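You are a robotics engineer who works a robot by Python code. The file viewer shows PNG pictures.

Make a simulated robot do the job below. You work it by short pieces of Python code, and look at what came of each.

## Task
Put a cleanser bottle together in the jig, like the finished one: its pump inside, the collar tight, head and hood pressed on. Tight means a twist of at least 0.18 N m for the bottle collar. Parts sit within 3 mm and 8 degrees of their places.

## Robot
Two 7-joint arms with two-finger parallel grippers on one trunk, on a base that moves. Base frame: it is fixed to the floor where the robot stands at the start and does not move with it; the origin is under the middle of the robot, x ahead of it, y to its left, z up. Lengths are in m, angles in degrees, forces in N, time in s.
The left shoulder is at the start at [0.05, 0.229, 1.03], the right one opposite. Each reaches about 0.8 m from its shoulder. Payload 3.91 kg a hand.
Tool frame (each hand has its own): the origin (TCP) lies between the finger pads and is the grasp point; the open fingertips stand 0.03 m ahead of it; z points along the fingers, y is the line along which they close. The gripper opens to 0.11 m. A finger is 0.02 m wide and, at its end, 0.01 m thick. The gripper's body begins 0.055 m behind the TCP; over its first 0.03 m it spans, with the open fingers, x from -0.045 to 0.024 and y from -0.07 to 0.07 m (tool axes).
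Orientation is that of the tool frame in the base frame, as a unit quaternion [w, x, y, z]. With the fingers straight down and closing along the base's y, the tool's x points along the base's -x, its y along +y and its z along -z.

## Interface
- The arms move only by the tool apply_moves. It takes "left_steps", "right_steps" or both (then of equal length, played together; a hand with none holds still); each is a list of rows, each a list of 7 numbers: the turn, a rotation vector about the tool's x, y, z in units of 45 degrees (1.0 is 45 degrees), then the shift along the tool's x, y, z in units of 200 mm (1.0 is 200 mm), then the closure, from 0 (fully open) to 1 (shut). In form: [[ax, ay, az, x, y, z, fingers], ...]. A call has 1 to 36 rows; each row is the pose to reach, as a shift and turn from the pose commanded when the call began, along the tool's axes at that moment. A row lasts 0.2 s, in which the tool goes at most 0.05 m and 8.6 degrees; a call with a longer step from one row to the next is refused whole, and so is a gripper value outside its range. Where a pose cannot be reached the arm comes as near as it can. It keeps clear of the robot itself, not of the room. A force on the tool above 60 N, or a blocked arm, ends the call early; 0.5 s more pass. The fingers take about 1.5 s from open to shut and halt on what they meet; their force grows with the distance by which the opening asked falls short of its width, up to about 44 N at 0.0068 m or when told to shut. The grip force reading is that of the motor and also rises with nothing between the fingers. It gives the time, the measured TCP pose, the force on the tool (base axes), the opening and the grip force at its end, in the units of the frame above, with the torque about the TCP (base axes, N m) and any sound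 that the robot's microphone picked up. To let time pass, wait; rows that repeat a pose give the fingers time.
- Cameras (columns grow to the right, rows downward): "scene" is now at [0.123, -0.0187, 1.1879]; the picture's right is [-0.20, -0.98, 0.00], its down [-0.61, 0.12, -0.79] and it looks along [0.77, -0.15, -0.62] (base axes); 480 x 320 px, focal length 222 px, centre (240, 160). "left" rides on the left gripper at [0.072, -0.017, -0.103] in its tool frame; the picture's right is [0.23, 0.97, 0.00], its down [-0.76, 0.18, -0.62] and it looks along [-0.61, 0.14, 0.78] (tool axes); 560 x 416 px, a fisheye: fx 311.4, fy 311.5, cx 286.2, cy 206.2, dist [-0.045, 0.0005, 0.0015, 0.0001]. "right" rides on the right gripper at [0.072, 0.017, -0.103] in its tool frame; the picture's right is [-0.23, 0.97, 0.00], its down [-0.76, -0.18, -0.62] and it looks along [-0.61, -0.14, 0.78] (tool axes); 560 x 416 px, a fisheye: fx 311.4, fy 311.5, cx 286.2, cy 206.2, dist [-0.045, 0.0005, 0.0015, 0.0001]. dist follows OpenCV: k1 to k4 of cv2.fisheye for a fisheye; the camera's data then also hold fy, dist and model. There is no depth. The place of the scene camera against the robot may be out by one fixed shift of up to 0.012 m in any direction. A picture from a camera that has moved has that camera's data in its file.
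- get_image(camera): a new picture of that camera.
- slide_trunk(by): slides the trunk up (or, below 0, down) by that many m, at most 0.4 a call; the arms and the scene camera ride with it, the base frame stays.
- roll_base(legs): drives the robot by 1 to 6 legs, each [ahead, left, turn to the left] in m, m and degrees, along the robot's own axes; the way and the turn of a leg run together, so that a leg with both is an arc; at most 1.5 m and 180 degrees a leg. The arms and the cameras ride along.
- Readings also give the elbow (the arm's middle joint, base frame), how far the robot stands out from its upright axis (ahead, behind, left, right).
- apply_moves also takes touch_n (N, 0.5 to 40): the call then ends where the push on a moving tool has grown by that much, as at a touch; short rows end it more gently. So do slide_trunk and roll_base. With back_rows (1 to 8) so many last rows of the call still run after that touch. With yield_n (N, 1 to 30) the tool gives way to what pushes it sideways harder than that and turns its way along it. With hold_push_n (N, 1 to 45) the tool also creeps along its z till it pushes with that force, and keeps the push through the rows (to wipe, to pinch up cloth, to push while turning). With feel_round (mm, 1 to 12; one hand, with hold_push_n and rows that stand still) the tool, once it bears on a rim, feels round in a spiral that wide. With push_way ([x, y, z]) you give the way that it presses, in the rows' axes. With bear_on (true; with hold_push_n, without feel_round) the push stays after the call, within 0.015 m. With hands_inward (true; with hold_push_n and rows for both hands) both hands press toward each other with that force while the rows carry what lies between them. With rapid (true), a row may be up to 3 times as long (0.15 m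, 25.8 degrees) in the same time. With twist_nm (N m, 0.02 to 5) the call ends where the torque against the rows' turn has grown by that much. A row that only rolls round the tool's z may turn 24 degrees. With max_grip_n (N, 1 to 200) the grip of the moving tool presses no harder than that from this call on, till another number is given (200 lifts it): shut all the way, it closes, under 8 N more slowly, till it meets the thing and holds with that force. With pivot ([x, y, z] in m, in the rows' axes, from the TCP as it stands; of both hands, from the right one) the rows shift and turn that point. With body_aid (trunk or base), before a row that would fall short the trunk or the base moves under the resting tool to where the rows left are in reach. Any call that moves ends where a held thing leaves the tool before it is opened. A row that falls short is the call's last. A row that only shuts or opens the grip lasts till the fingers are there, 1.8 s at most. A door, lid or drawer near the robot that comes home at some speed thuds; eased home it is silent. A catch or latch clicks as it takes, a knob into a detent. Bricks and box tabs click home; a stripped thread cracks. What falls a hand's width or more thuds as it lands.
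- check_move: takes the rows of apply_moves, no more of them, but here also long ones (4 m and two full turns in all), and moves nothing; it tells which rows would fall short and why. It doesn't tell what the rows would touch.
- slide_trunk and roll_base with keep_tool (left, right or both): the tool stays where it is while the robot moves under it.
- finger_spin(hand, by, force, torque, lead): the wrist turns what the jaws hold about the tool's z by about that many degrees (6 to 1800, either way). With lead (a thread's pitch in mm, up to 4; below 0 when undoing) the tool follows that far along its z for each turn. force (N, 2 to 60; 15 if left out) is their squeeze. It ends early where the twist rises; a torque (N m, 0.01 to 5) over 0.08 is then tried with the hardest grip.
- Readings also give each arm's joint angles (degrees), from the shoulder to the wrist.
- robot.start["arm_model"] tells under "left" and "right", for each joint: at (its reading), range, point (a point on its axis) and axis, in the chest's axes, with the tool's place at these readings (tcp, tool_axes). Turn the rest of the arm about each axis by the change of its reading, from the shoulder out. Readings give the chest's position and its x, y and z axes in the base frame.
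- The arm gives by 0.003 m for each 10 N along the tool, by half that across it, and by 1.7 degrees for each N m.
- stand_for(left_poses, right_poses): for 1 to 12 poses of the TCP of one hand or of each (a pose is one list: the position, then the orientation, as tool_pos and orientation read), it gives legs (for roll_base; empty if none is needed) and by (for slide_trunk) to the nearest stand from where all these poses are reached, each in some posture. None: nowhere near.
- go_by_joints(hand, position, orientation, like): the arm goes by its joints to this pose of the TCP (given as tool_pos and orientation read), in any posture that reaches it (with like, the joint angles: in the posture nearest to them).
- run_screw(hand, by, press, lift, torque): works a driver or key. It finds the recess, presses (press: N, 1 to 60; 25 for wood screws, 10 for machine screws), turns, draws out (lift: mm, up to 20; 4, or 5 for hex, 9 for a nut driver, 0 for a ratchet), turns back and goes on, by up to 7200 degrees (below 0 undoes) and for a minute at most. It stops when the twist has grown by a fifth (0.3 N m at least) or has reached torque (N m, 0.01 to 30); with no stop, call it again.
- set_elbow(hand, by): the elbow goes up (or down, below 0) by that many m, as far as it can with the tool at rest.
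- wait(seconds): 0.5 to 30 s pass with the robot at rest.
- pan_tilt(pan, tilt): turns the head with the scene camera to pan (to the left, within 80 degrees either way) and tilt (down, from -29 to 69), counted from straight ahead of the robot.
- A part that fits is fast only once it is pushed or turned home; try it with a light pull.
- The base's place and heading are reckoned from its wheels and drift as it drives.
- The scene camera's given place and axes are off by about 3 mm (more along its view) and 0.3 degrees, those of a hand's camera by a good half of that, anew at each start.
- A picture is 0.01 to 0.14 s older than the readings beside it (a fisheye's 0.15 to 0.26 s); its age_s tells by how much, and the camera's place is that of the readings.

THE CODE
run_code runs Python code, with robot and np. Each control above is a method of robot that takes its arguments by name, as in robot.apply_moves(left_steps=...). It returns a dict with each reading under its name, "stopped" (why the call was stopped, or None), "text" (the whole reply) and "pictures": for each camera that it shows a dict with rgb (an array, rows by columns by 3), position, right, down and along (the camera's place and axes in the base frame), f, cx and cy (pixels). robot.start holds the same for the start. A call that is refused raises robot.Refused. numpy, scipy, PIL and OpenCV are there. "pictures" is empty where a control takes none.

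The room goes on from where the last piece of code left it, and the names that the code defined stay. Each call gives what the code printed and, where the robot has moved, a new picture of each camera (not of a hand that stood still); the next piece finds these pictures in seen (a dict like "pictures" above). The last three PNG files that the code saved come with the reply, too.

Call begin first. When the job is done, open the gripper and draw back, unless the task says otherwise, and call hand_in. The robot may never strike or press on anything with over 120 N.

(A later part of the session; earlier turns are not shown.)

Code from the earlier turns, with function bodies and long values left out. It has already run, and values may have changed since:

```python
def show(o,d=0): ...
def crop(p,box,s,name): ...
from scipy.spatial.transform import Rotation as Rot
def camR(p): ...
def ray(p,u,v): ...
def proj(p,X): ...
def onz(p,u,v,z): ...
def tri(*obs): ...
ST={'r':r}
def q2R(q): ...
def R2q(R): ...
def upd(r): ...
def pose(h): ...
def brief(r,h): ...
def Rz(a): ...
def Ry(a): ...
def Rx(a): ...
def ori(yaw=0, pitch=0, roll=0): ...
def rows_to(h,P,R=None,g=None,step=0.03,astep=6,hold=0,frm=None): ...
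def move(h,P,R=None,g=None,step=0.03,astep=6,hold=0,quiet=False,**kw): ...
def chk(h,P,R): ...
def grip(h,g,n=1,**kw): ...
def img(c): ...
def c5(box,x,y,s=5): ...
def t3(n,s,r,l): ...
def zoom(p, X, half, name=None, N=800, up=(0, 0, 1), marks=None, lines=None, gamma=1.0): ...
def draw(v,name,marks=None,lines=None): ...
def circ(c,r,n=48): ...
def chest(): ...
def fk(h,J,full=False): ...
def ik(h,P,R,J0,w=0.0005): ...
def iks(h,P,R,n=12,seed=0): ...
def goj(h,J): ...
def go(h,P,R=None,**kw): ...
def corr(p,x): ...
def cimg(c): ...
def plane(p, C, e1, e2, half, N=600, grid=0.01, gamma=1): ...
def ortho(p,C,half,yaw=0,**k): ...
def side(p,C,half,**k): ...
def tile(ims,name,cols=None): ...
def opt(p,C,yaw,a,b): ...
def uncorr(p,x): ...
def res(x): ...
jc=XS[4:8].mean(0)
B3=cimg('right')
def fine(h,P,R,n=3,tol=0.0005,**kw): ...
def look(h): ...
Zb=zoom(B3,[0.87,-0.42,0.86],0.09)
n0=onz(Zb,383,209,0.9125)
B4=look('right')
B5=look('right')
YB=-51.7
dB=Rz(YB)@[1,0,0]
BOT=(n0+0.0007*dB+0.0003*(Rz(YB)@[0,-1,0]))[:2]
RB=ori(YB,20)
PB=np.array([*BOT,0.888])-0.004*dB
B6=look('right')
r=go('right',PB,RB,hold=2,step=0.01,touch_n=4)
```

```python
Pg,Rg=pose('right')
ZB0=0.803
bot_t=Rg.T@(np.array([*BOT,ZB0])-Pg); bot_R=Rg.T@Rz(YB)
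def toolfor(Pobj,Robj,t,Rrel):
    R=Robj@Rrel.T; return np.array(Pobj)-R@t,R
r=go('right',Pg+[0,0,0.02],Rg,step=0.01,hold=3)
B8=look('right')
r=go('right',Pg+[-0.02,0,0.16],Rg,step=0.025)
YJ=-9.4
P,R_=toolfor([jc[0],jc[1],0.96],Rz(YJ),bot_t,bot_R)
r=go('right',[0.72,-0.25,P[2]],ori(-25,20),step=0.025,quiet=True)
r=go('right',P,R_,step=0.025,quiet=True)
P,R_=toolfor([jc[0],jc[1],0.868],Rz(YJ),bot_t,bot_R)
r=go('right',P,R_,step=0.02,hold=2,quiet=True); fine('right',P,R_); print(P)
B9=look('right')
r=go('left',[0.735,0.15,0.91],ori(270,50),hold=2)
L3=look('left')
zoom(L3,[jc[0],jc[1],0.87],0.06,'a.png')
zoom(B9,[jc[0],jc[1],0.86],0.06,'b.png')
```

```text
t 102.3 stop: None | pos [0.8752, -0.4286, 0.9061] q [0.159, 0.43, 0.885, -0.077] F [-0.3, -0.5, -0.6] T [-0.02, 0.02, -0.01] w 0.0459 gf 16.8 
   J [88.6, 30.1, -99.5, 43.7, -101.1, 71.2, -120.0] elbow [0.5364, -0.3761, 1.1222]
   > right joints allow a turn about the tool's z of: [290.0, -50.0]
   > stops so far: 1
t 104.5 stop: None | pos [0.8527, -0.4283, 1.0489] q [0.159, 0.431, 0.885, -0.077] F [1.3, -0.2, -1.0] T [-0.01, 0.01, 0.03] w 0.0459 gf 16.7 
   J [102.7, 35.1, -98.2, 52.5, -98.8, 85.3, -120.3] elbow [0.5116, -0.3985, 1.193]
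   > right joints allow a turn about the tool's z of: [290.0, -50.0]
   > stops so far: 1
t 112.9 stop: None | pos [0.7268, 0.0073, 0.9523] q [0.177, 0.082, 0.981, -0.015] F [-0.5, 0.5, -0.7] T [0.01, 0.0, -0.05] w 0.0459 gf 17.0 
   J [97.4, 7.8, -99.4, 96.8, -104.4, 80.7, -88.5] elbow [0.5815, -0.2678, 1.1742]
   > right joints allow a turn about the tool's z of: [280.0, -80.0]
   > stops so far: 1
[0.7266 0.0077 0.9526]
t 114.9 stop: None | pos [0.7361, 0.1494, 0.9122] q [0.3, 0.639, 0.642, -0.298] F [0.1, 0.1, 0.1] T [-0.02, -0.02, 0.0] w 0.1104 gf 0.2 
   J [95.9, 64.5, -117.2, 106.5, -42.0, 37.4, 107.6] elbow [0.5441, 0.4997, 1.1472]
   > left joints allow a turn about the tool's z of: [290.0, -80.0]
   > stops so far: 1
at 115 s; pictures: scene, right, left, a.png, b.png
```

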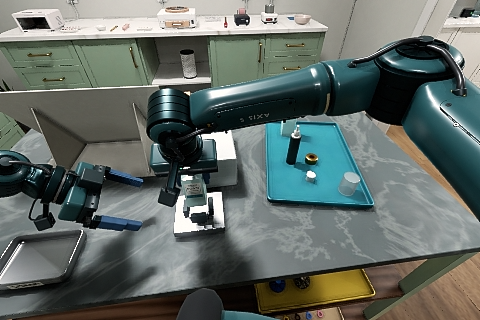

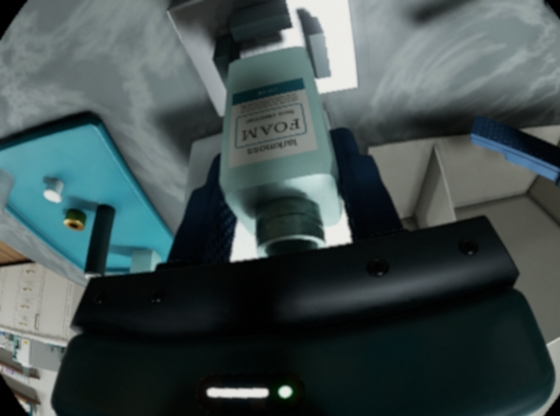

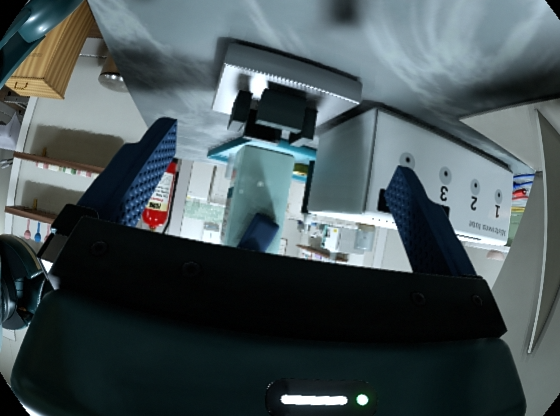

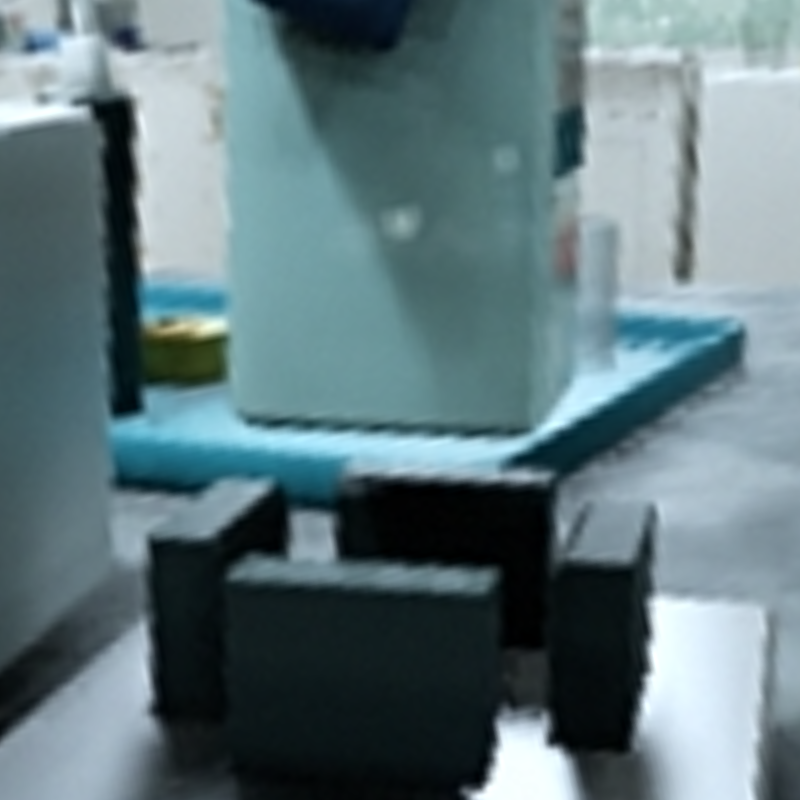

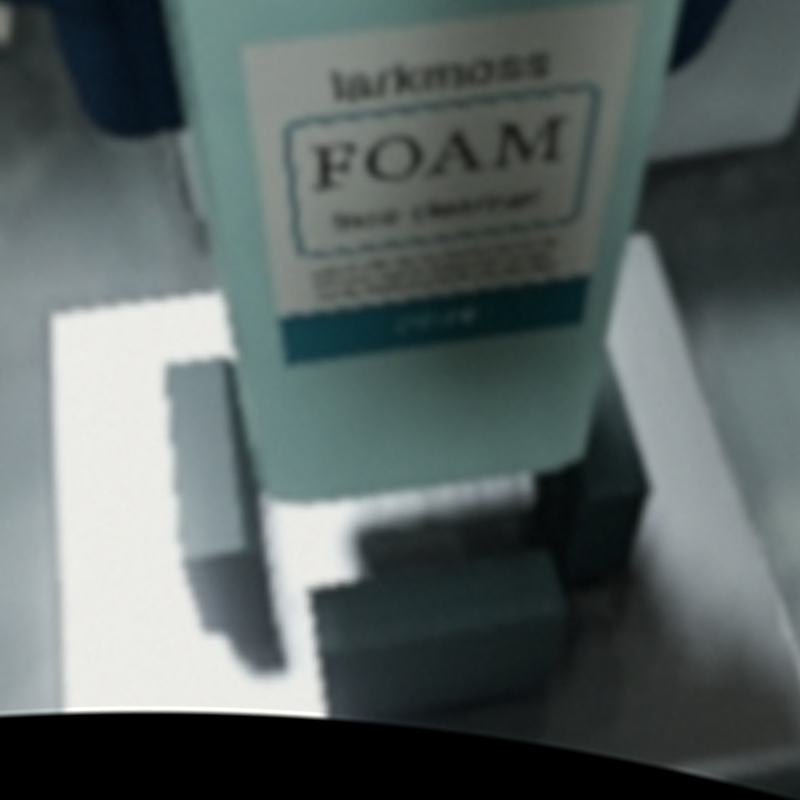

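```python
ea=Rz(YJ)@[1,0,0]; eb=Rz(YJ)@[0,1,0]; ez=np.array([0,0,1.])
c0=np.array([jc[0],jc[1],0.86])
tile([plane(L3,c0+0.023*eb,-ea,ez,0.045,N=600,grid=.005,gamma=.7),plane(L3,c0+0.0355*eb,-ea,ez,0.045,N=600,grid=.005,gamma=.6),
      plane(B9,c0-0.023*ea,-eb,ez,0.045,N=600,grid=.005,gamma=.7),ortho(B9,jc,0.045,yaw=YJ,N=600,grid=.005,gamma=.6)],'a.png',2)
```

```text
at 115 s; pictures: a.png
```

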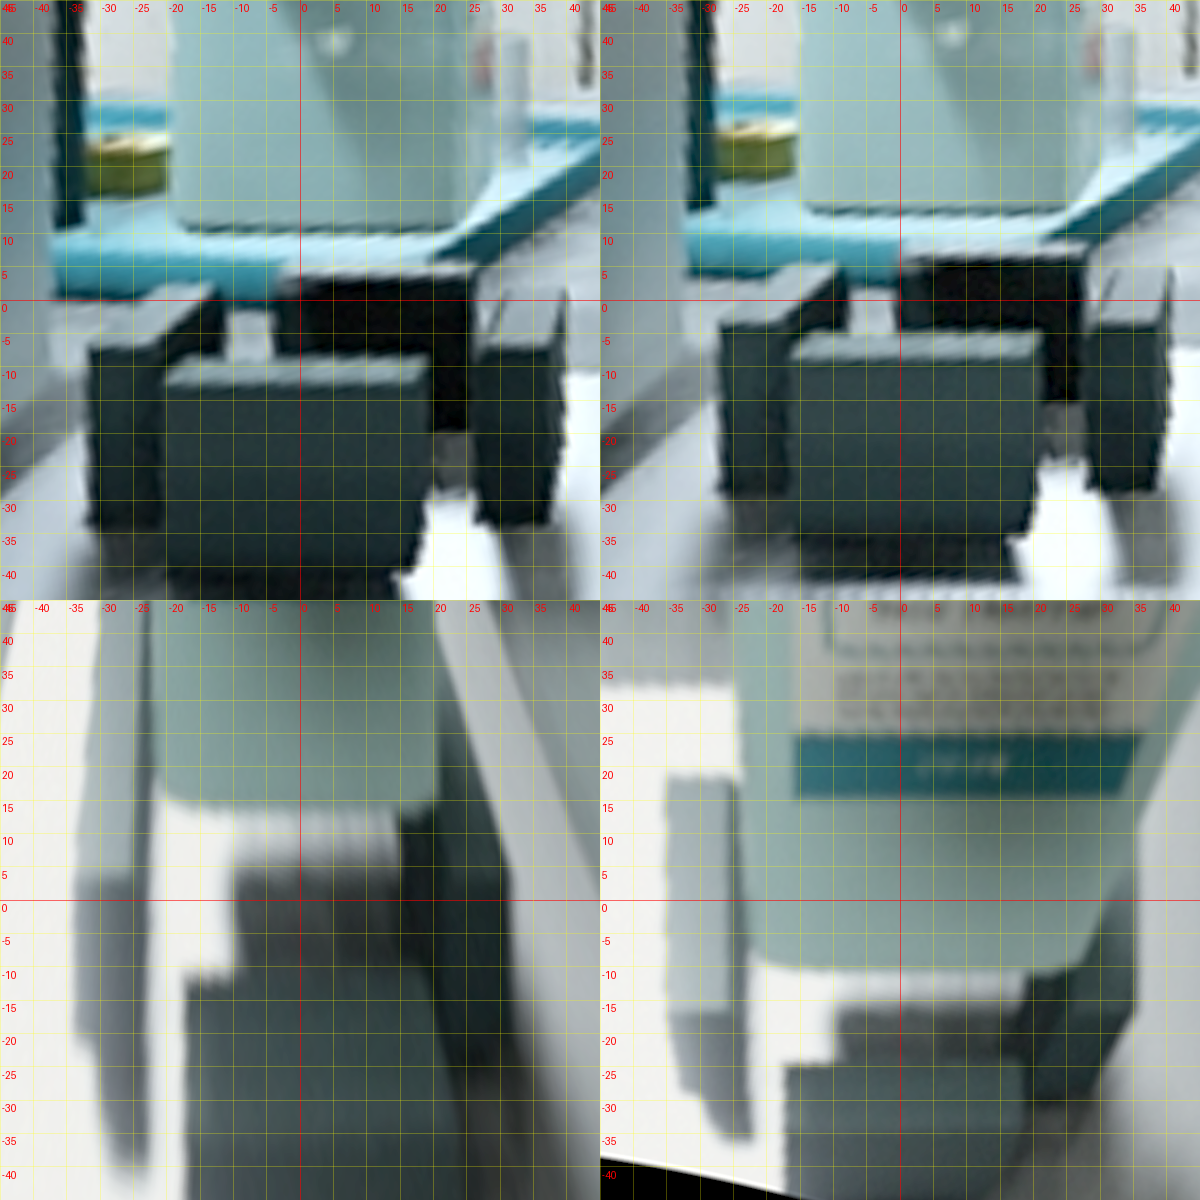

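```python
P0,R0=pose('right')
r=move('right',P+[0,0,-0.028],R_,step=0.004,touch_n=4,hold=2)
if not r['stopped']:
    r=move('right',P+[0,0,-0.054],R_,step=0.003,touch_n=4)
print('went down',P0[2]-pose('right')[0][2])
L4=look('left'); brief(ST['r'],'right')
zoom(L4,[jc[0],jc[1],0.87],0.07,'a.png',gamma=.7)
```

```text
t 117.6 stop: None | pos [0.7259, 0.0074, 0.9247] q [0.177, 0.082, 0.981, -0.015] F [0.5, 0.2, -0.3] T [0.02, 0.0, -0.05] w 0.0459 gf 16.7 
   J [94.9, 7.5, -101.7, 96.6, -107.3, 78.6, -87.2] elbow [0.5848, -0.2674, 1.1621]
   > right joints allow a turn about the tool's z of: [290.0, -80.0]
   > stops so far: 1
t 119.8 stop: stopped in row 8 (right hand): the force on the tool changed by as much as was asked; the commanded pose now lies on the row's line, as far along as the tool got | pos [0.7264, 0.0094, 0.9077] q [0.177, 0.082, 0.981, -0.015] F [0.7, -0.3, 0.8] T [-0.03, 0.0, 0.0] w 0.0459 gf 16.6 
   J [93.2, 6.9, -103.2, 95.7, -109.0, 77.3, -86.8] elbow [0.5862, -0.2635, 1.1522]
   > right joints allow a turn about the tool's z of: [290.0, -80.0]
   > stops so far: 1
   > stopped in row 8 (right hand): the force on the tool changed by as much as was asked; the commanded pose now lies on the row's line, as far along as the tool got
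went down 0.044600000000000084
t 120.3 stop: None | pos [0.7265, 0.0094, 0.9077] q [0.176, 0.081, 0.981, -0.015] F [0.6, 0.1, 0.1] T [0.0, 0.0, 0.02] w 0.0459 gf 17.0 
   J [93.2, 6.9, -103.1, 95.7, -109.0, 77.3, -86.8] elbow [0.5862, -0.2635, 1.1522]
   > stops so far: 1
at 120 s; pictures: scene, right, a.png
```

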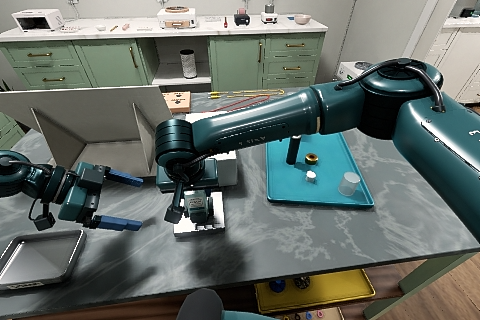

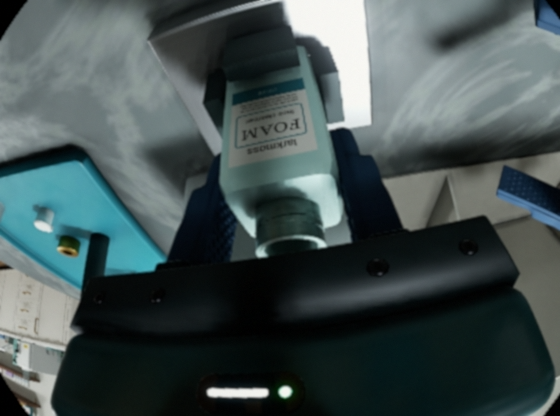

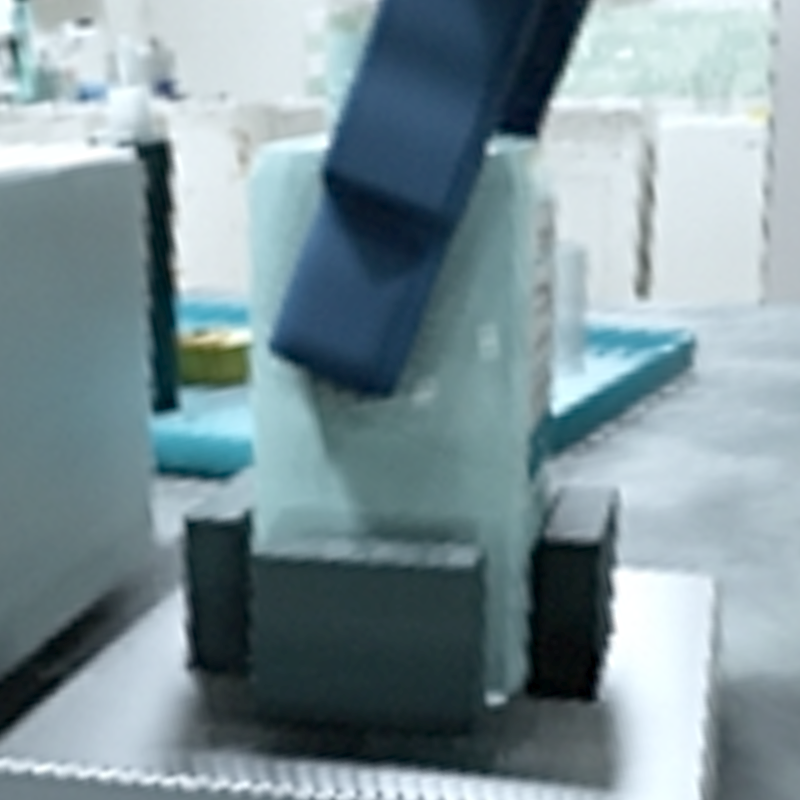

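```python
p,R0=pose('right')
r=move('right',p+[0,0,-0.003],R0,step=0.0007,touch_n=2.5)
Pplace=pose('right')[0]
grip('right',0.3,n=2)
p,R0=pose('right')
r=go('right',p+[0,0,0.07],R0,step=0.015)
r=go('right',[jc[0],jc[1],0.995],ori(YJ,0),hold=2,quiet=True); fine('right',np.array([jc[0],jc[1],0.995]),ori(YJ,0))
N1=look('right')
r=go('left',[0.722,0.135,0.955],ori(270-9,50),hold=2)
L5=look('left')
tile([ortho(N1,[jc[0],jc[1],0.9315],0.03,yaw=YJ,N=600,grid=.005),side(L5,[jc[0],jc[1],0.92],0.03,grid=.005)],'a.png')
```

```text
t 121.6 stop: stopped in row 4 (right hand): the force on the tool changed by as much as was asked; the commanded pose now lies on the row's line, as far along as the tool got | pos [0.7263, 0.0094, 0.9077] q [0.177, 0.081, 0.981, -0.014] F [-0.4, -0.1, -0.6] T [-0.01, 0.02, 0.01] w 0.0459 gf 16.6 
   J [93.2, 6.9, -103.2, 95.7, -109.0, 77.3, -86.7] elbow [0.5862, -0.2635, 1.1522]
   > right joints allow a turn about the tool's z of: [290.0, -80.0]
   > stops so far: 1
   > stopped in row 4 (right hand): the force on the tool changed by as much as was asked; the commanded pose now lies on the row's line, as far along as the tool got
t 122.6 stop: None | pos [0.7263, 0.0094, 0.9077] q [0.177, 0.082, 0.981, -0.015] F [0.0, -0.5, -1.0] T [0.01, -0.02, -0.02] w 0.0767 gf 0.0 
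   J [93.2, 6.9, -103.1, 95.7, -109.0, 77.4, -86.7] elbow [0.5862, -0.2635, 1.1522]
   > right joints allow a turn about the tool's z of: [290.0, -80.0]
   > stops so far: 1
t 124.0 stop: None | pos [0.7268, 0.008, 0.9772] q [0.177, 0.082, 0.981, -0.015] F [0.3, 0.1, -0.2] T [-0.01, 0.03, -0.02] w 0.0767 gf 0.0 
   J [99.6, 8.0, -97.3, 96.4, -101.7, 82.7, -89.8] elbow [0.5791, -0.2676, 1.1876]
   > right joints allow a turn about the tool's z of: [280.0, -80.0]
   > stops so far: 1
t 127.4 stop: None | pos [0.732, 0.0074, 0.9954] q [0.001, 0.081, 0.997, -0.001] F [-0.2, -0.5, 0.0] T [0.03, 0.02, 0.01] w 0.0767 gf 0.0 
   J [97.3, 5.5, -91.0, 79.4, -83.0, 91.0, -106.0] elbow [0.5852, -0.2553, 1.1803]
   > right joints allow a turn about the tool's z of: [280.0, -60.0]
   > stops so far: 1
t 128.8 stop: None | pos [0.7213, 0.1365, 0.956] q [0.274, 0.69, 0.588, -0.321] F [-0.5, 0.7, 0.4] T [0.04, 0.02, 0.01] w 0.1104 gf 0.1 
   J [100.1, 63.0, -114.1, 107.0, -40.5, 47.5, 107.0] elbow [0.5541, 0.4924, 1.1592]
   > left joints allow a turn about the tool's z of: [290.0, -80.0]
   > stops so far: 1
at 129 s; pictures: scene, right, left, a.png
```

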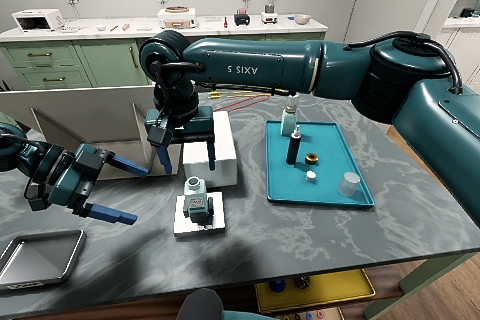

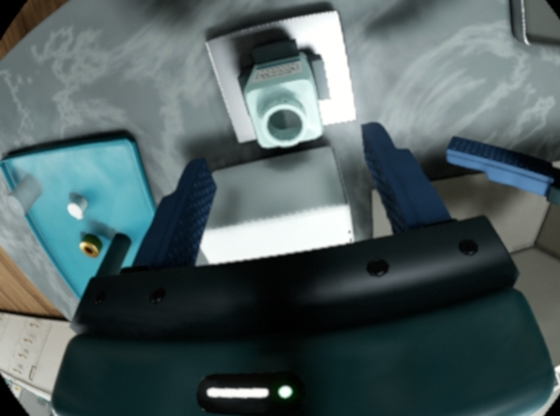

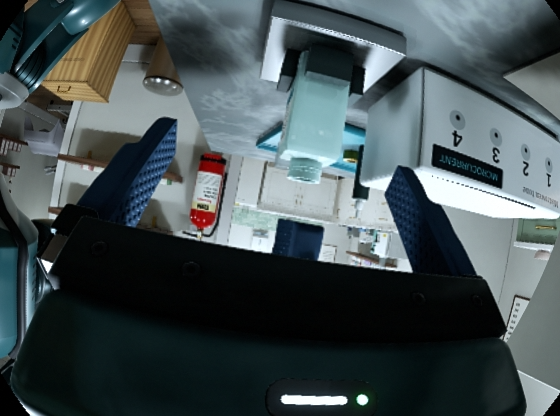

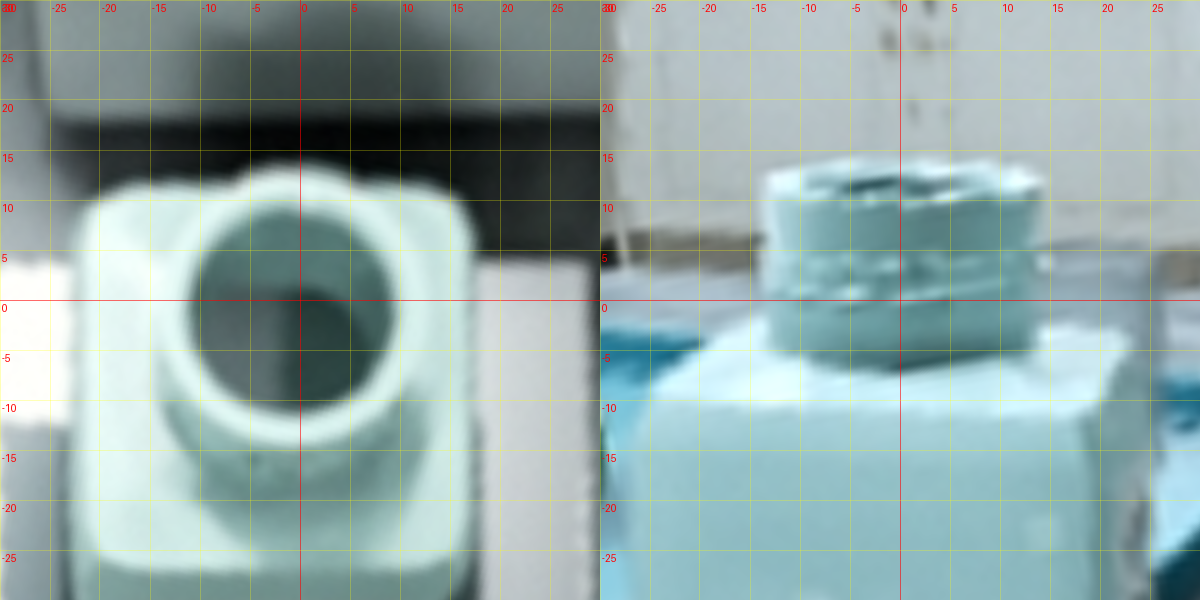

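```python
NECK=np.array([jc[0],jc[1],0.9318])+0.0008*eb-0.0005*ea
PU=np.array([0.8482,-0.3063]); YP=-30
r=go('right',[0.76,-0.15,1.02],ori(-20,0),quiet=True,g=0.55)
r=go('right',[*PU,0.995],ori(YP,0),hold=2,quiet=True); fine('right',np.array([*PU,0.995]),ori(YP,0))
U1=look('right')
tile([ortho(U1,[*PU,0.908],0.025,yaw=YP,N=600,grid=.005),ortho(U1,[*PU,0.9422],0.025,yaw=YP,N=600,grid=.005)],'a.png')
```

```text
t 135.3 stop: None | pos [0.8485, -0.3071, 0.9958] q [-0.003, 0.258, 0.966, -0.001] F [0.8, -0.9, 0.2] T [-0.04, 0.02, 0.02] w 0.0489 gf 0.0 
   J [95.2, 23.8, -91.8, 44.8, -86.7, 94.0, -138.2] elbow [0.5524, -0.3487, 1.1651]
   > right joints allow a turn about the tool's z of: [310.0, -30.0]
   > stops so far: 1
at 136 s; pictures: scene, right, a.png
```

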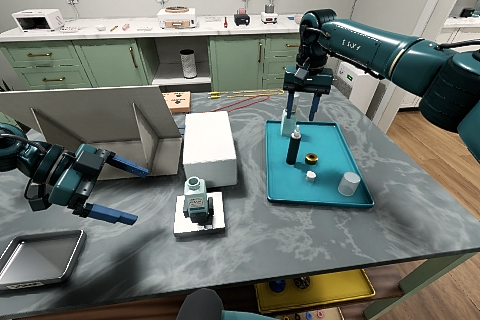

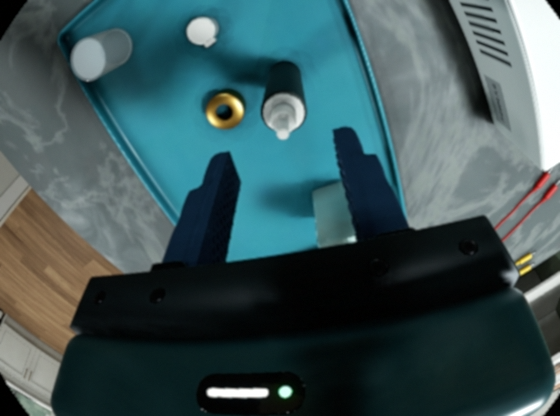

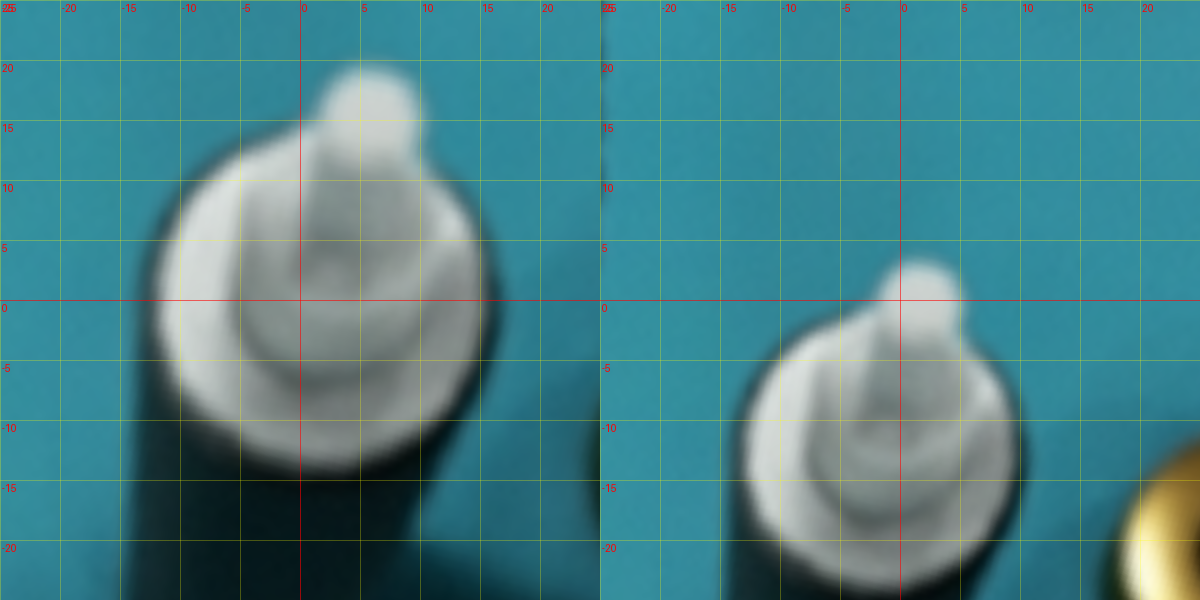

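```python
def toolplane(p,h,zt,half,N=600,pose_=None,**k):
    P,R_=pose_ or pose(h)
    return plane(p,P+R_@[0,0,zt],-R_[:,1],-R_[:,0],half,N=N,**k)
a=toolplane(U1,'right',0.03,0.04,N=800,grid=.005,gamma=.6)
grip('right',0.82,n=2)
U2=look('right')
b=toolplane(U2,'right',0.03,0.04,N=800,grid=.005,gamma=.6)
tile([a,b],'a.png')
```

```text
t 137.6 stop: None | pos [0.8486, -0.3071, 0.9957] q [-0.003, 0.258, 0.966, -0.001] F [0.3, -0.2, -0.3] T [-0.04, 0.02, -0.02] w 0.0214 gf 0.1 
   J [95.2, 23.8, -91.8, 44.8, -86.7, 94.0, -138.2] elbow [0.5524, -0.3487, 1.1651]
   > right joints allow a turn about the tool's z of: [310.0, -30.0]
   > stops so far: 1
at 138 s; pictures: scene, right, a.png
```

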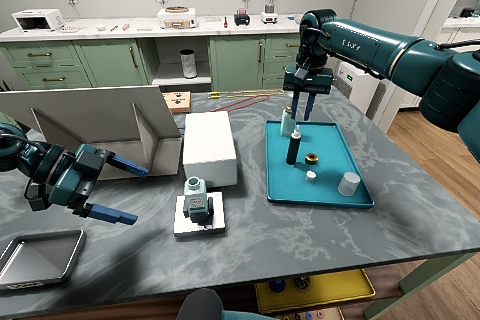

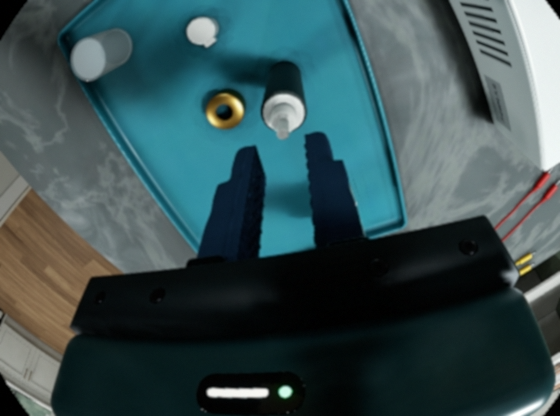

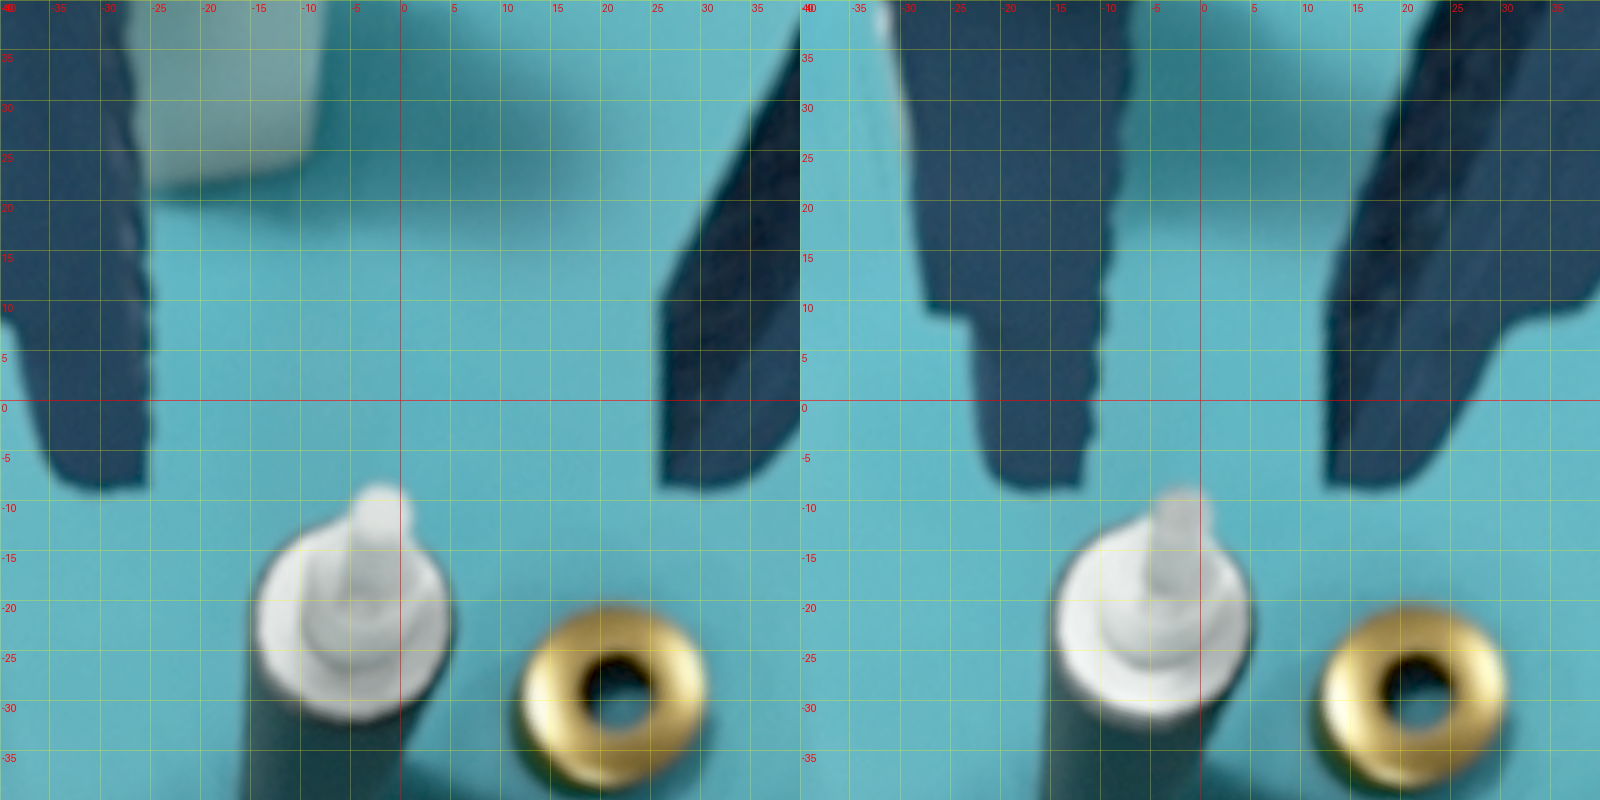

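```python
PU2=PU+0.0014*(Rz(YP)@[0,-1,0])[:2]
grip('right',0.65,n=1)
r=go('right',[*PU2,0.9415],ori(YP,0),hold=2,step=0.008,touch_n=3,quiet=True); fine('right',np.array([*PU2,0.9415]),ori(YP,0),touch_n=3)
U3=look('right'); p,_=pose('right')
tile([toolplane(U3,'right',p[2]-0.908,0.025,grid=.005),toolplane(U3,'right',p[2]-0.9422,0.025,grid=.005),side(U3,[*p[:2],0.925],0.025,grid=.005)],'a.png')
```

```text
t 138.7 stop: None | pos [0.8486, -0.3071, 0.9957] q [-0.003, 0.258, 0.966, -0.001] F [-1.2, 0.1, 0.2] T [-0.01, -0.01, 0.01] w 0.0388 gf 0.0 
   J [95.2, 23.8, -91.8, 44.8, -86.7, 94.0, -138.2] elbow [0.5524, -0.3487, 1.1651]
   > right joints allow a turn about the tool's z of: [310.0, -30.0]
   > stops so far: 1
t 143.8 stop: None | pos [0.8478, -0.3072, 0.9412] q [0.002, 0.258, 0.966, 0.0] F [-1.1, 0.3, 0.2] T [0.0, 0.0, 0.02] w 0.0388 gf 0.1 
   J [90.2, 25.1, -92.6, 47.3, -88.3, 88.2, -137.0] elbow [0.5492, -0.3535, 1.1405]
   > right joints allow a turn about the tool's z of: [310.0, -30.0]
   > stops so far: 1
at 144 s; pictures: scene, right, a.png
```

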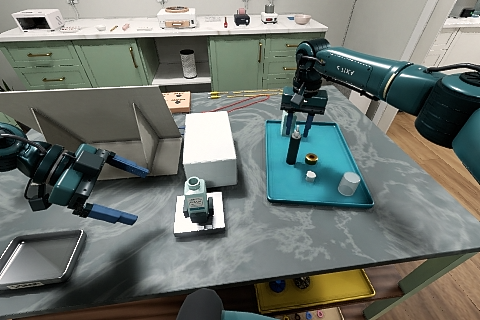

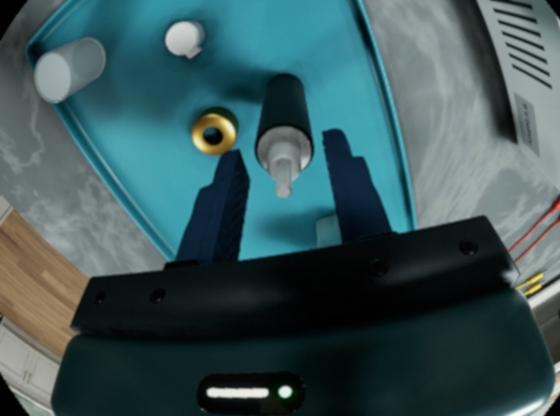

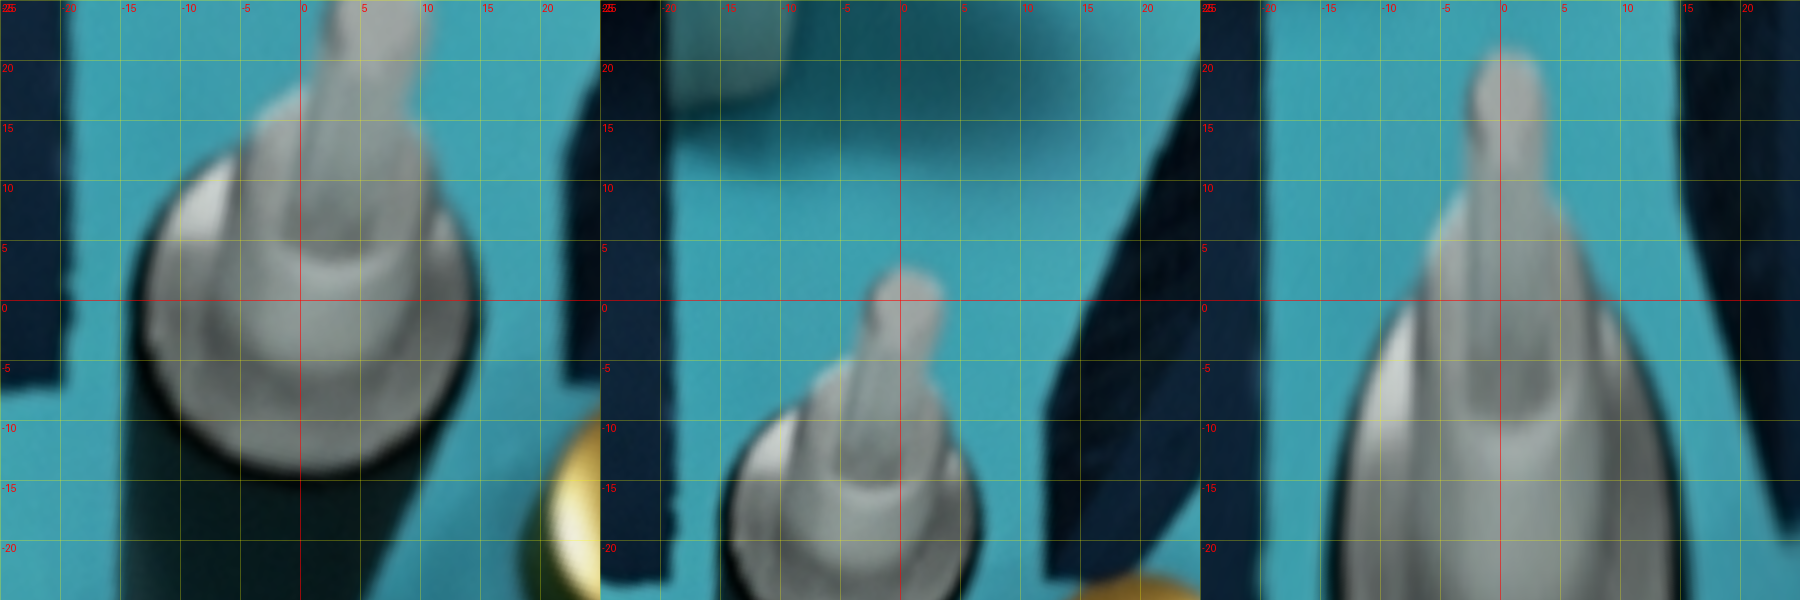

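```python
grip('right',1.0,n=2,max_grip_n=15)
Pp,Rp=pose('right')
r=go('right',Pp+[0,0,0.04],Rp,step=0.004,hold=2,touch_n=4)
U4=look('right')
crop(img('scene'),(255,80,385,210),6,'a.png')
```

```text
t 146.5 stop: None | pos [0.8478, -0.3069, 0.9415] q [0.002, 0.258, 0.966, 0.0] F [-0.3, -0.4, -0.3] T [0.02, -0.03, -0.02] w 0.0152 gf 12.4 
   J [90.2, 25.1, -92.6, 47.3, -88.3, 88.2, -137.0] elbow [0.5492, -0.3535, 1.1405]
   > right joints allow a turn about the tool's z of: [310.0, -30.0]
   > stops so far: 1
t 149.3 stop: None | pos [0.8477, -0.3081, 0.9818] q [0.002, 0.258, 0.966, 0.0] F [1.0, 0.2, 0.1] T [0.0, 0.01, -0.02] w 0.0152 gf 13.0 
   J [93.9, 25.0, -91.7, 47.0, -87.5, 92.2, -137.2] elbow [0.5497, -0.3529, 1.1591]
   > right joints allow a turn about the tool's z of: [310.0, -30.0]
   > stops so far: 1
at 150 s; pictures: scene, right, a.png
```

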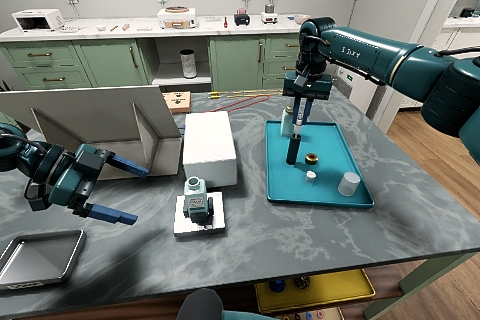

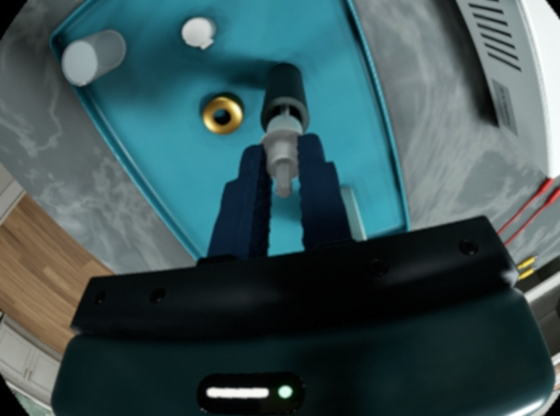

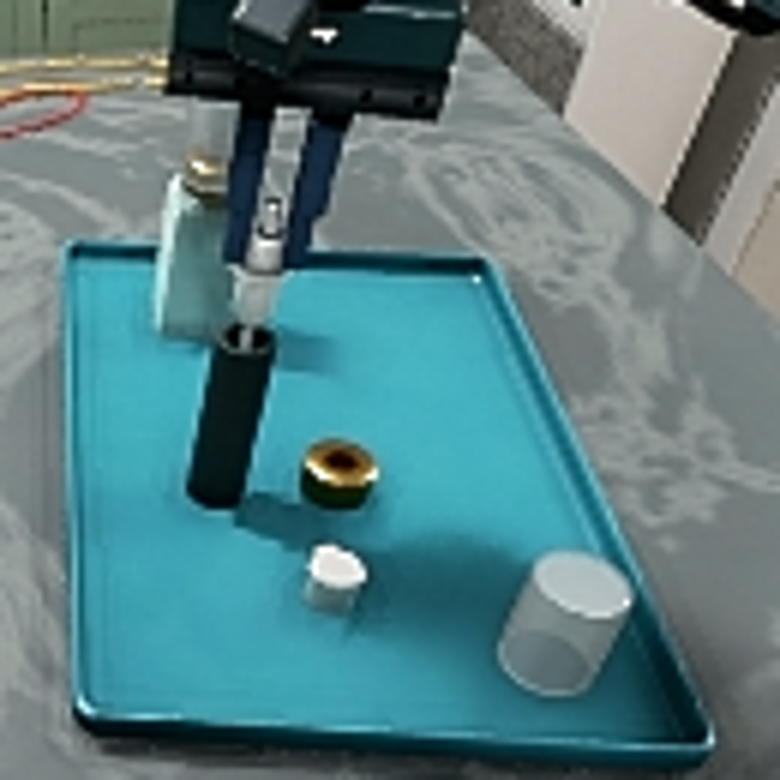

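```python
r=go('right',Pp+[0,0,0.125],Rp,step=0.005,hold=2,touch_n=4)
U5=look('right')
crop(img('scene'),(255,60,385,190),6,'a.png')
p,_=pose('right')
zoom(U5,[p[0],p[1],0.96],0.05,'b.png')
```

```text
t 153.8 stop: None | pos [0.8478, -0.3048, 1.0658] q [0.002, 0.258, 0.966, 0.0] F [0.2, -0.2, -0.2] T [0.0, -0.01, 0.01] w 0.0152 gf 13.1 
   J [101.5, 21.5, -90.2, 40.3, -86.2, 100.7, -140.0] elbow [0.5556, -0.3363, 1.1965]
   > right joints allow a turn about the tool's z of: [310.0, -30.0]
   > stops so far: 1
at 154 s; pictures: scene, right, a.png, b.png
```

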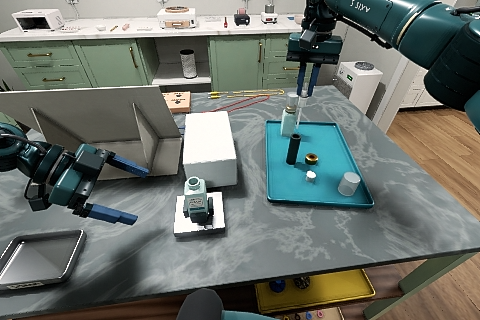

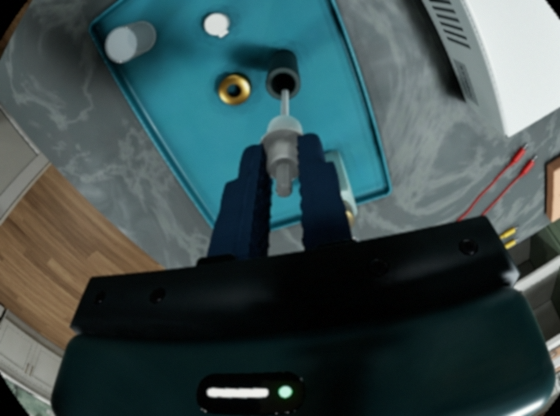

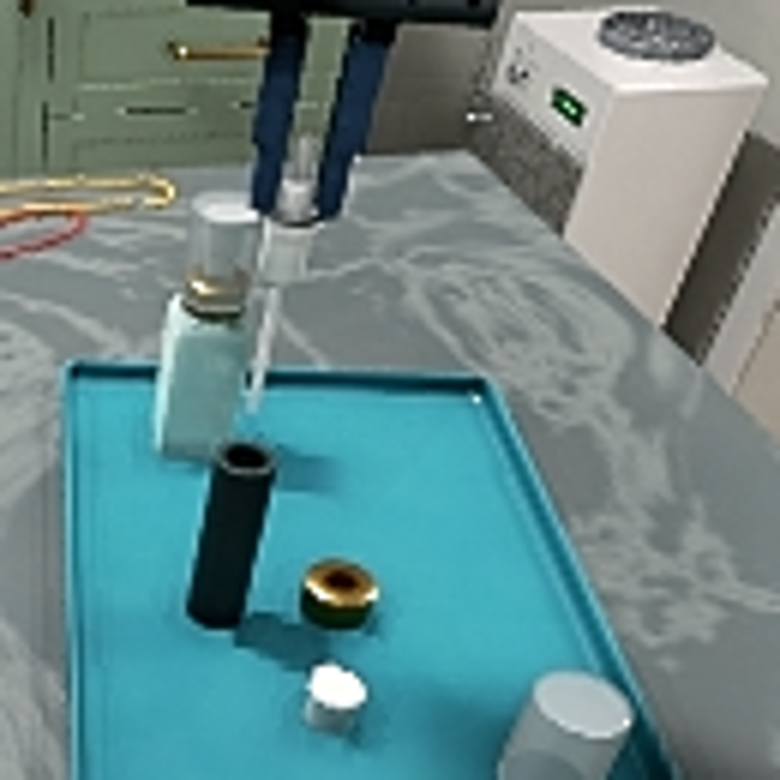

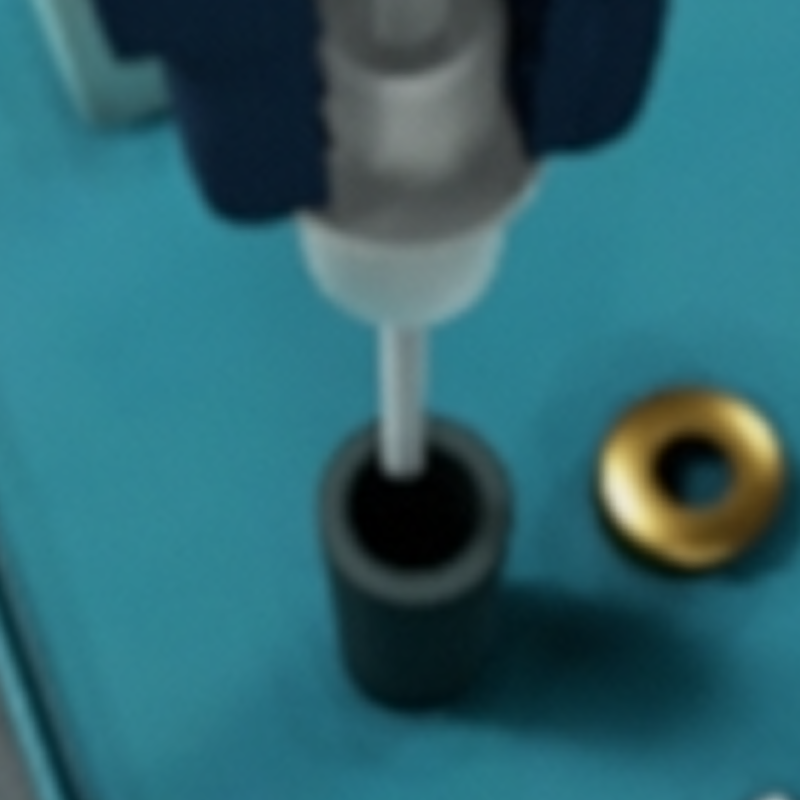

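```python
r=go('right',[0.80,-0.27,1.085],ori(-25,0),step=0.02,quiet=True)
r=go('right',[0.735,-0.1,1.085],ori(-15,0),step=0.02,quiet=True)
T=np.array([NECK[0],NECK[1],1.08])
r=go('right',T,ori(YJ,0),step=0.02,hold=2,quiet=True); fine('right',T,ori(YJ,0))
U6=look('right'); L6=cimg('left')
tile([side(U6,[*NECK[:2],0.96],0.05,grid=.005),side(L6,[*NECK[:2],0.96],0.05,grid=.005)],'a.png')
```

```text
t 161.7 stop: None | pos [0.7312, 0.0065, 1.08] q [0.002, 0.079, 0.997, -0.002] F [-0.4, 0.2, 0.2] T [0.01, 0.01, -0.01] w 0.0152 gf 12.7 
   J [105.3, 4.2, -86.5, 74.6, -76.6, 98.5, -108.2] elbow [0.5781, -0.2482, 1.2238]
   > right joints allow a turn about the tool's z of: [310.0, -60.0]
   > stops so far: 1
at 162 s; pictures: scene, right, a.png
```

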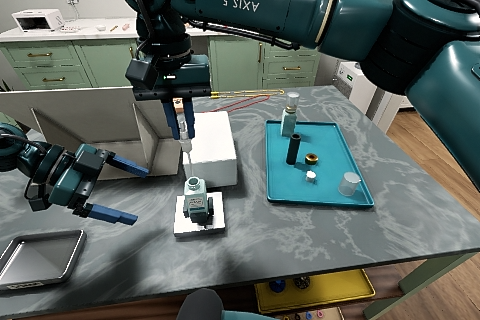

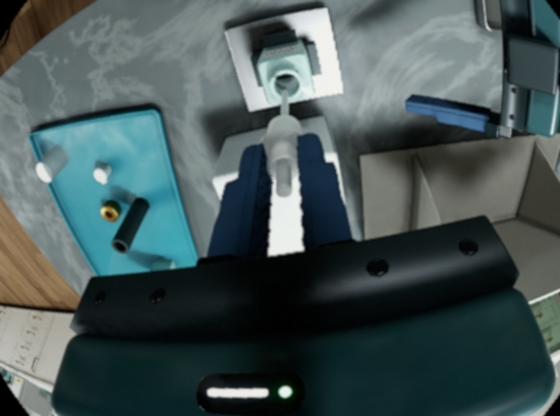

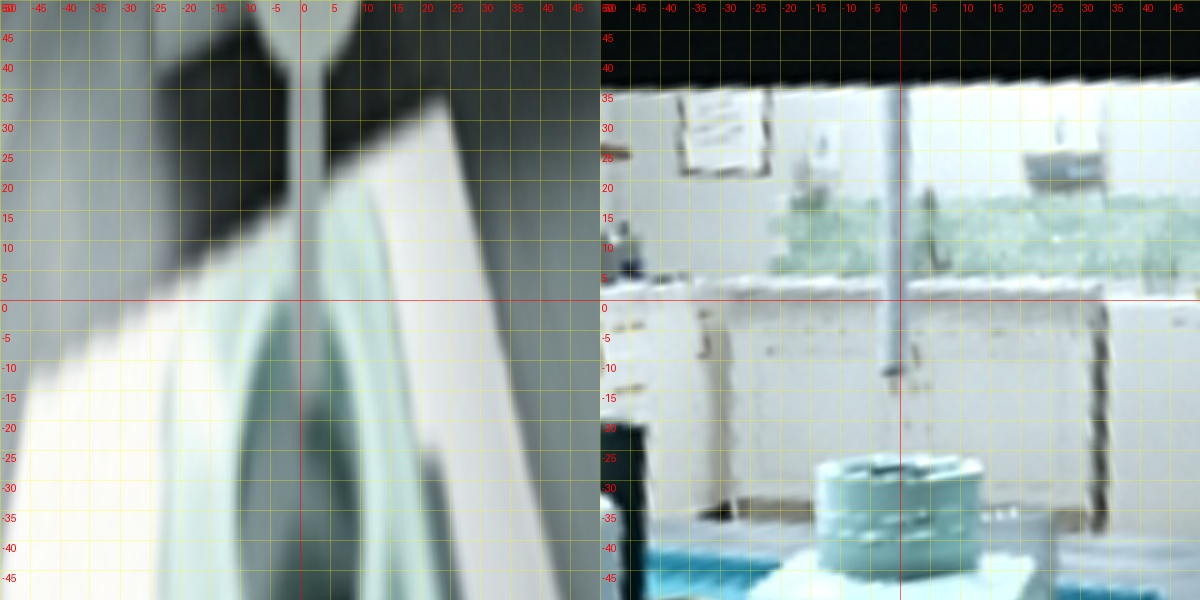

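```python
T=np.array([NECK[0],NECK[1],1.012])+0.0008*eb-0.0003*ea
r=go('right',T,ori(YJ,0),step=0.005,hold=2,touch_n=3,quiet=True); fine('right',T,ori(YJ,0),touch_n=3); print(T)
U7=look('right'); L7=cimg('left')
tile([side(U7,[*NECK[:2],0.945],0.035,grid=.005),side(L7,[*NECK[:2],0.945],0.035,grid=.005)],'a.png')
```

```text
t 168.0 stop: None | pos [0.7307, 0.0088, 1.0118] q [0.002, 0.079, 0.997, -0.003] F [0.3, 1.1, -0.1] T [0.02, -0.01, -0.03] w 0.0152 gf 13.3 
   J [99.0, 5.3, -90.5, 79.1, -81.6, 92.3, -106.1] elbow [0.5854, -0.2541, 1.1889]
   > right joints allow a turn about the tool's z of: [310.0, -60.0]
   > stops so far: 1
[0.7304 0.0083 1.012 ]
at 169 s; pictures: scene, right, a.png
```

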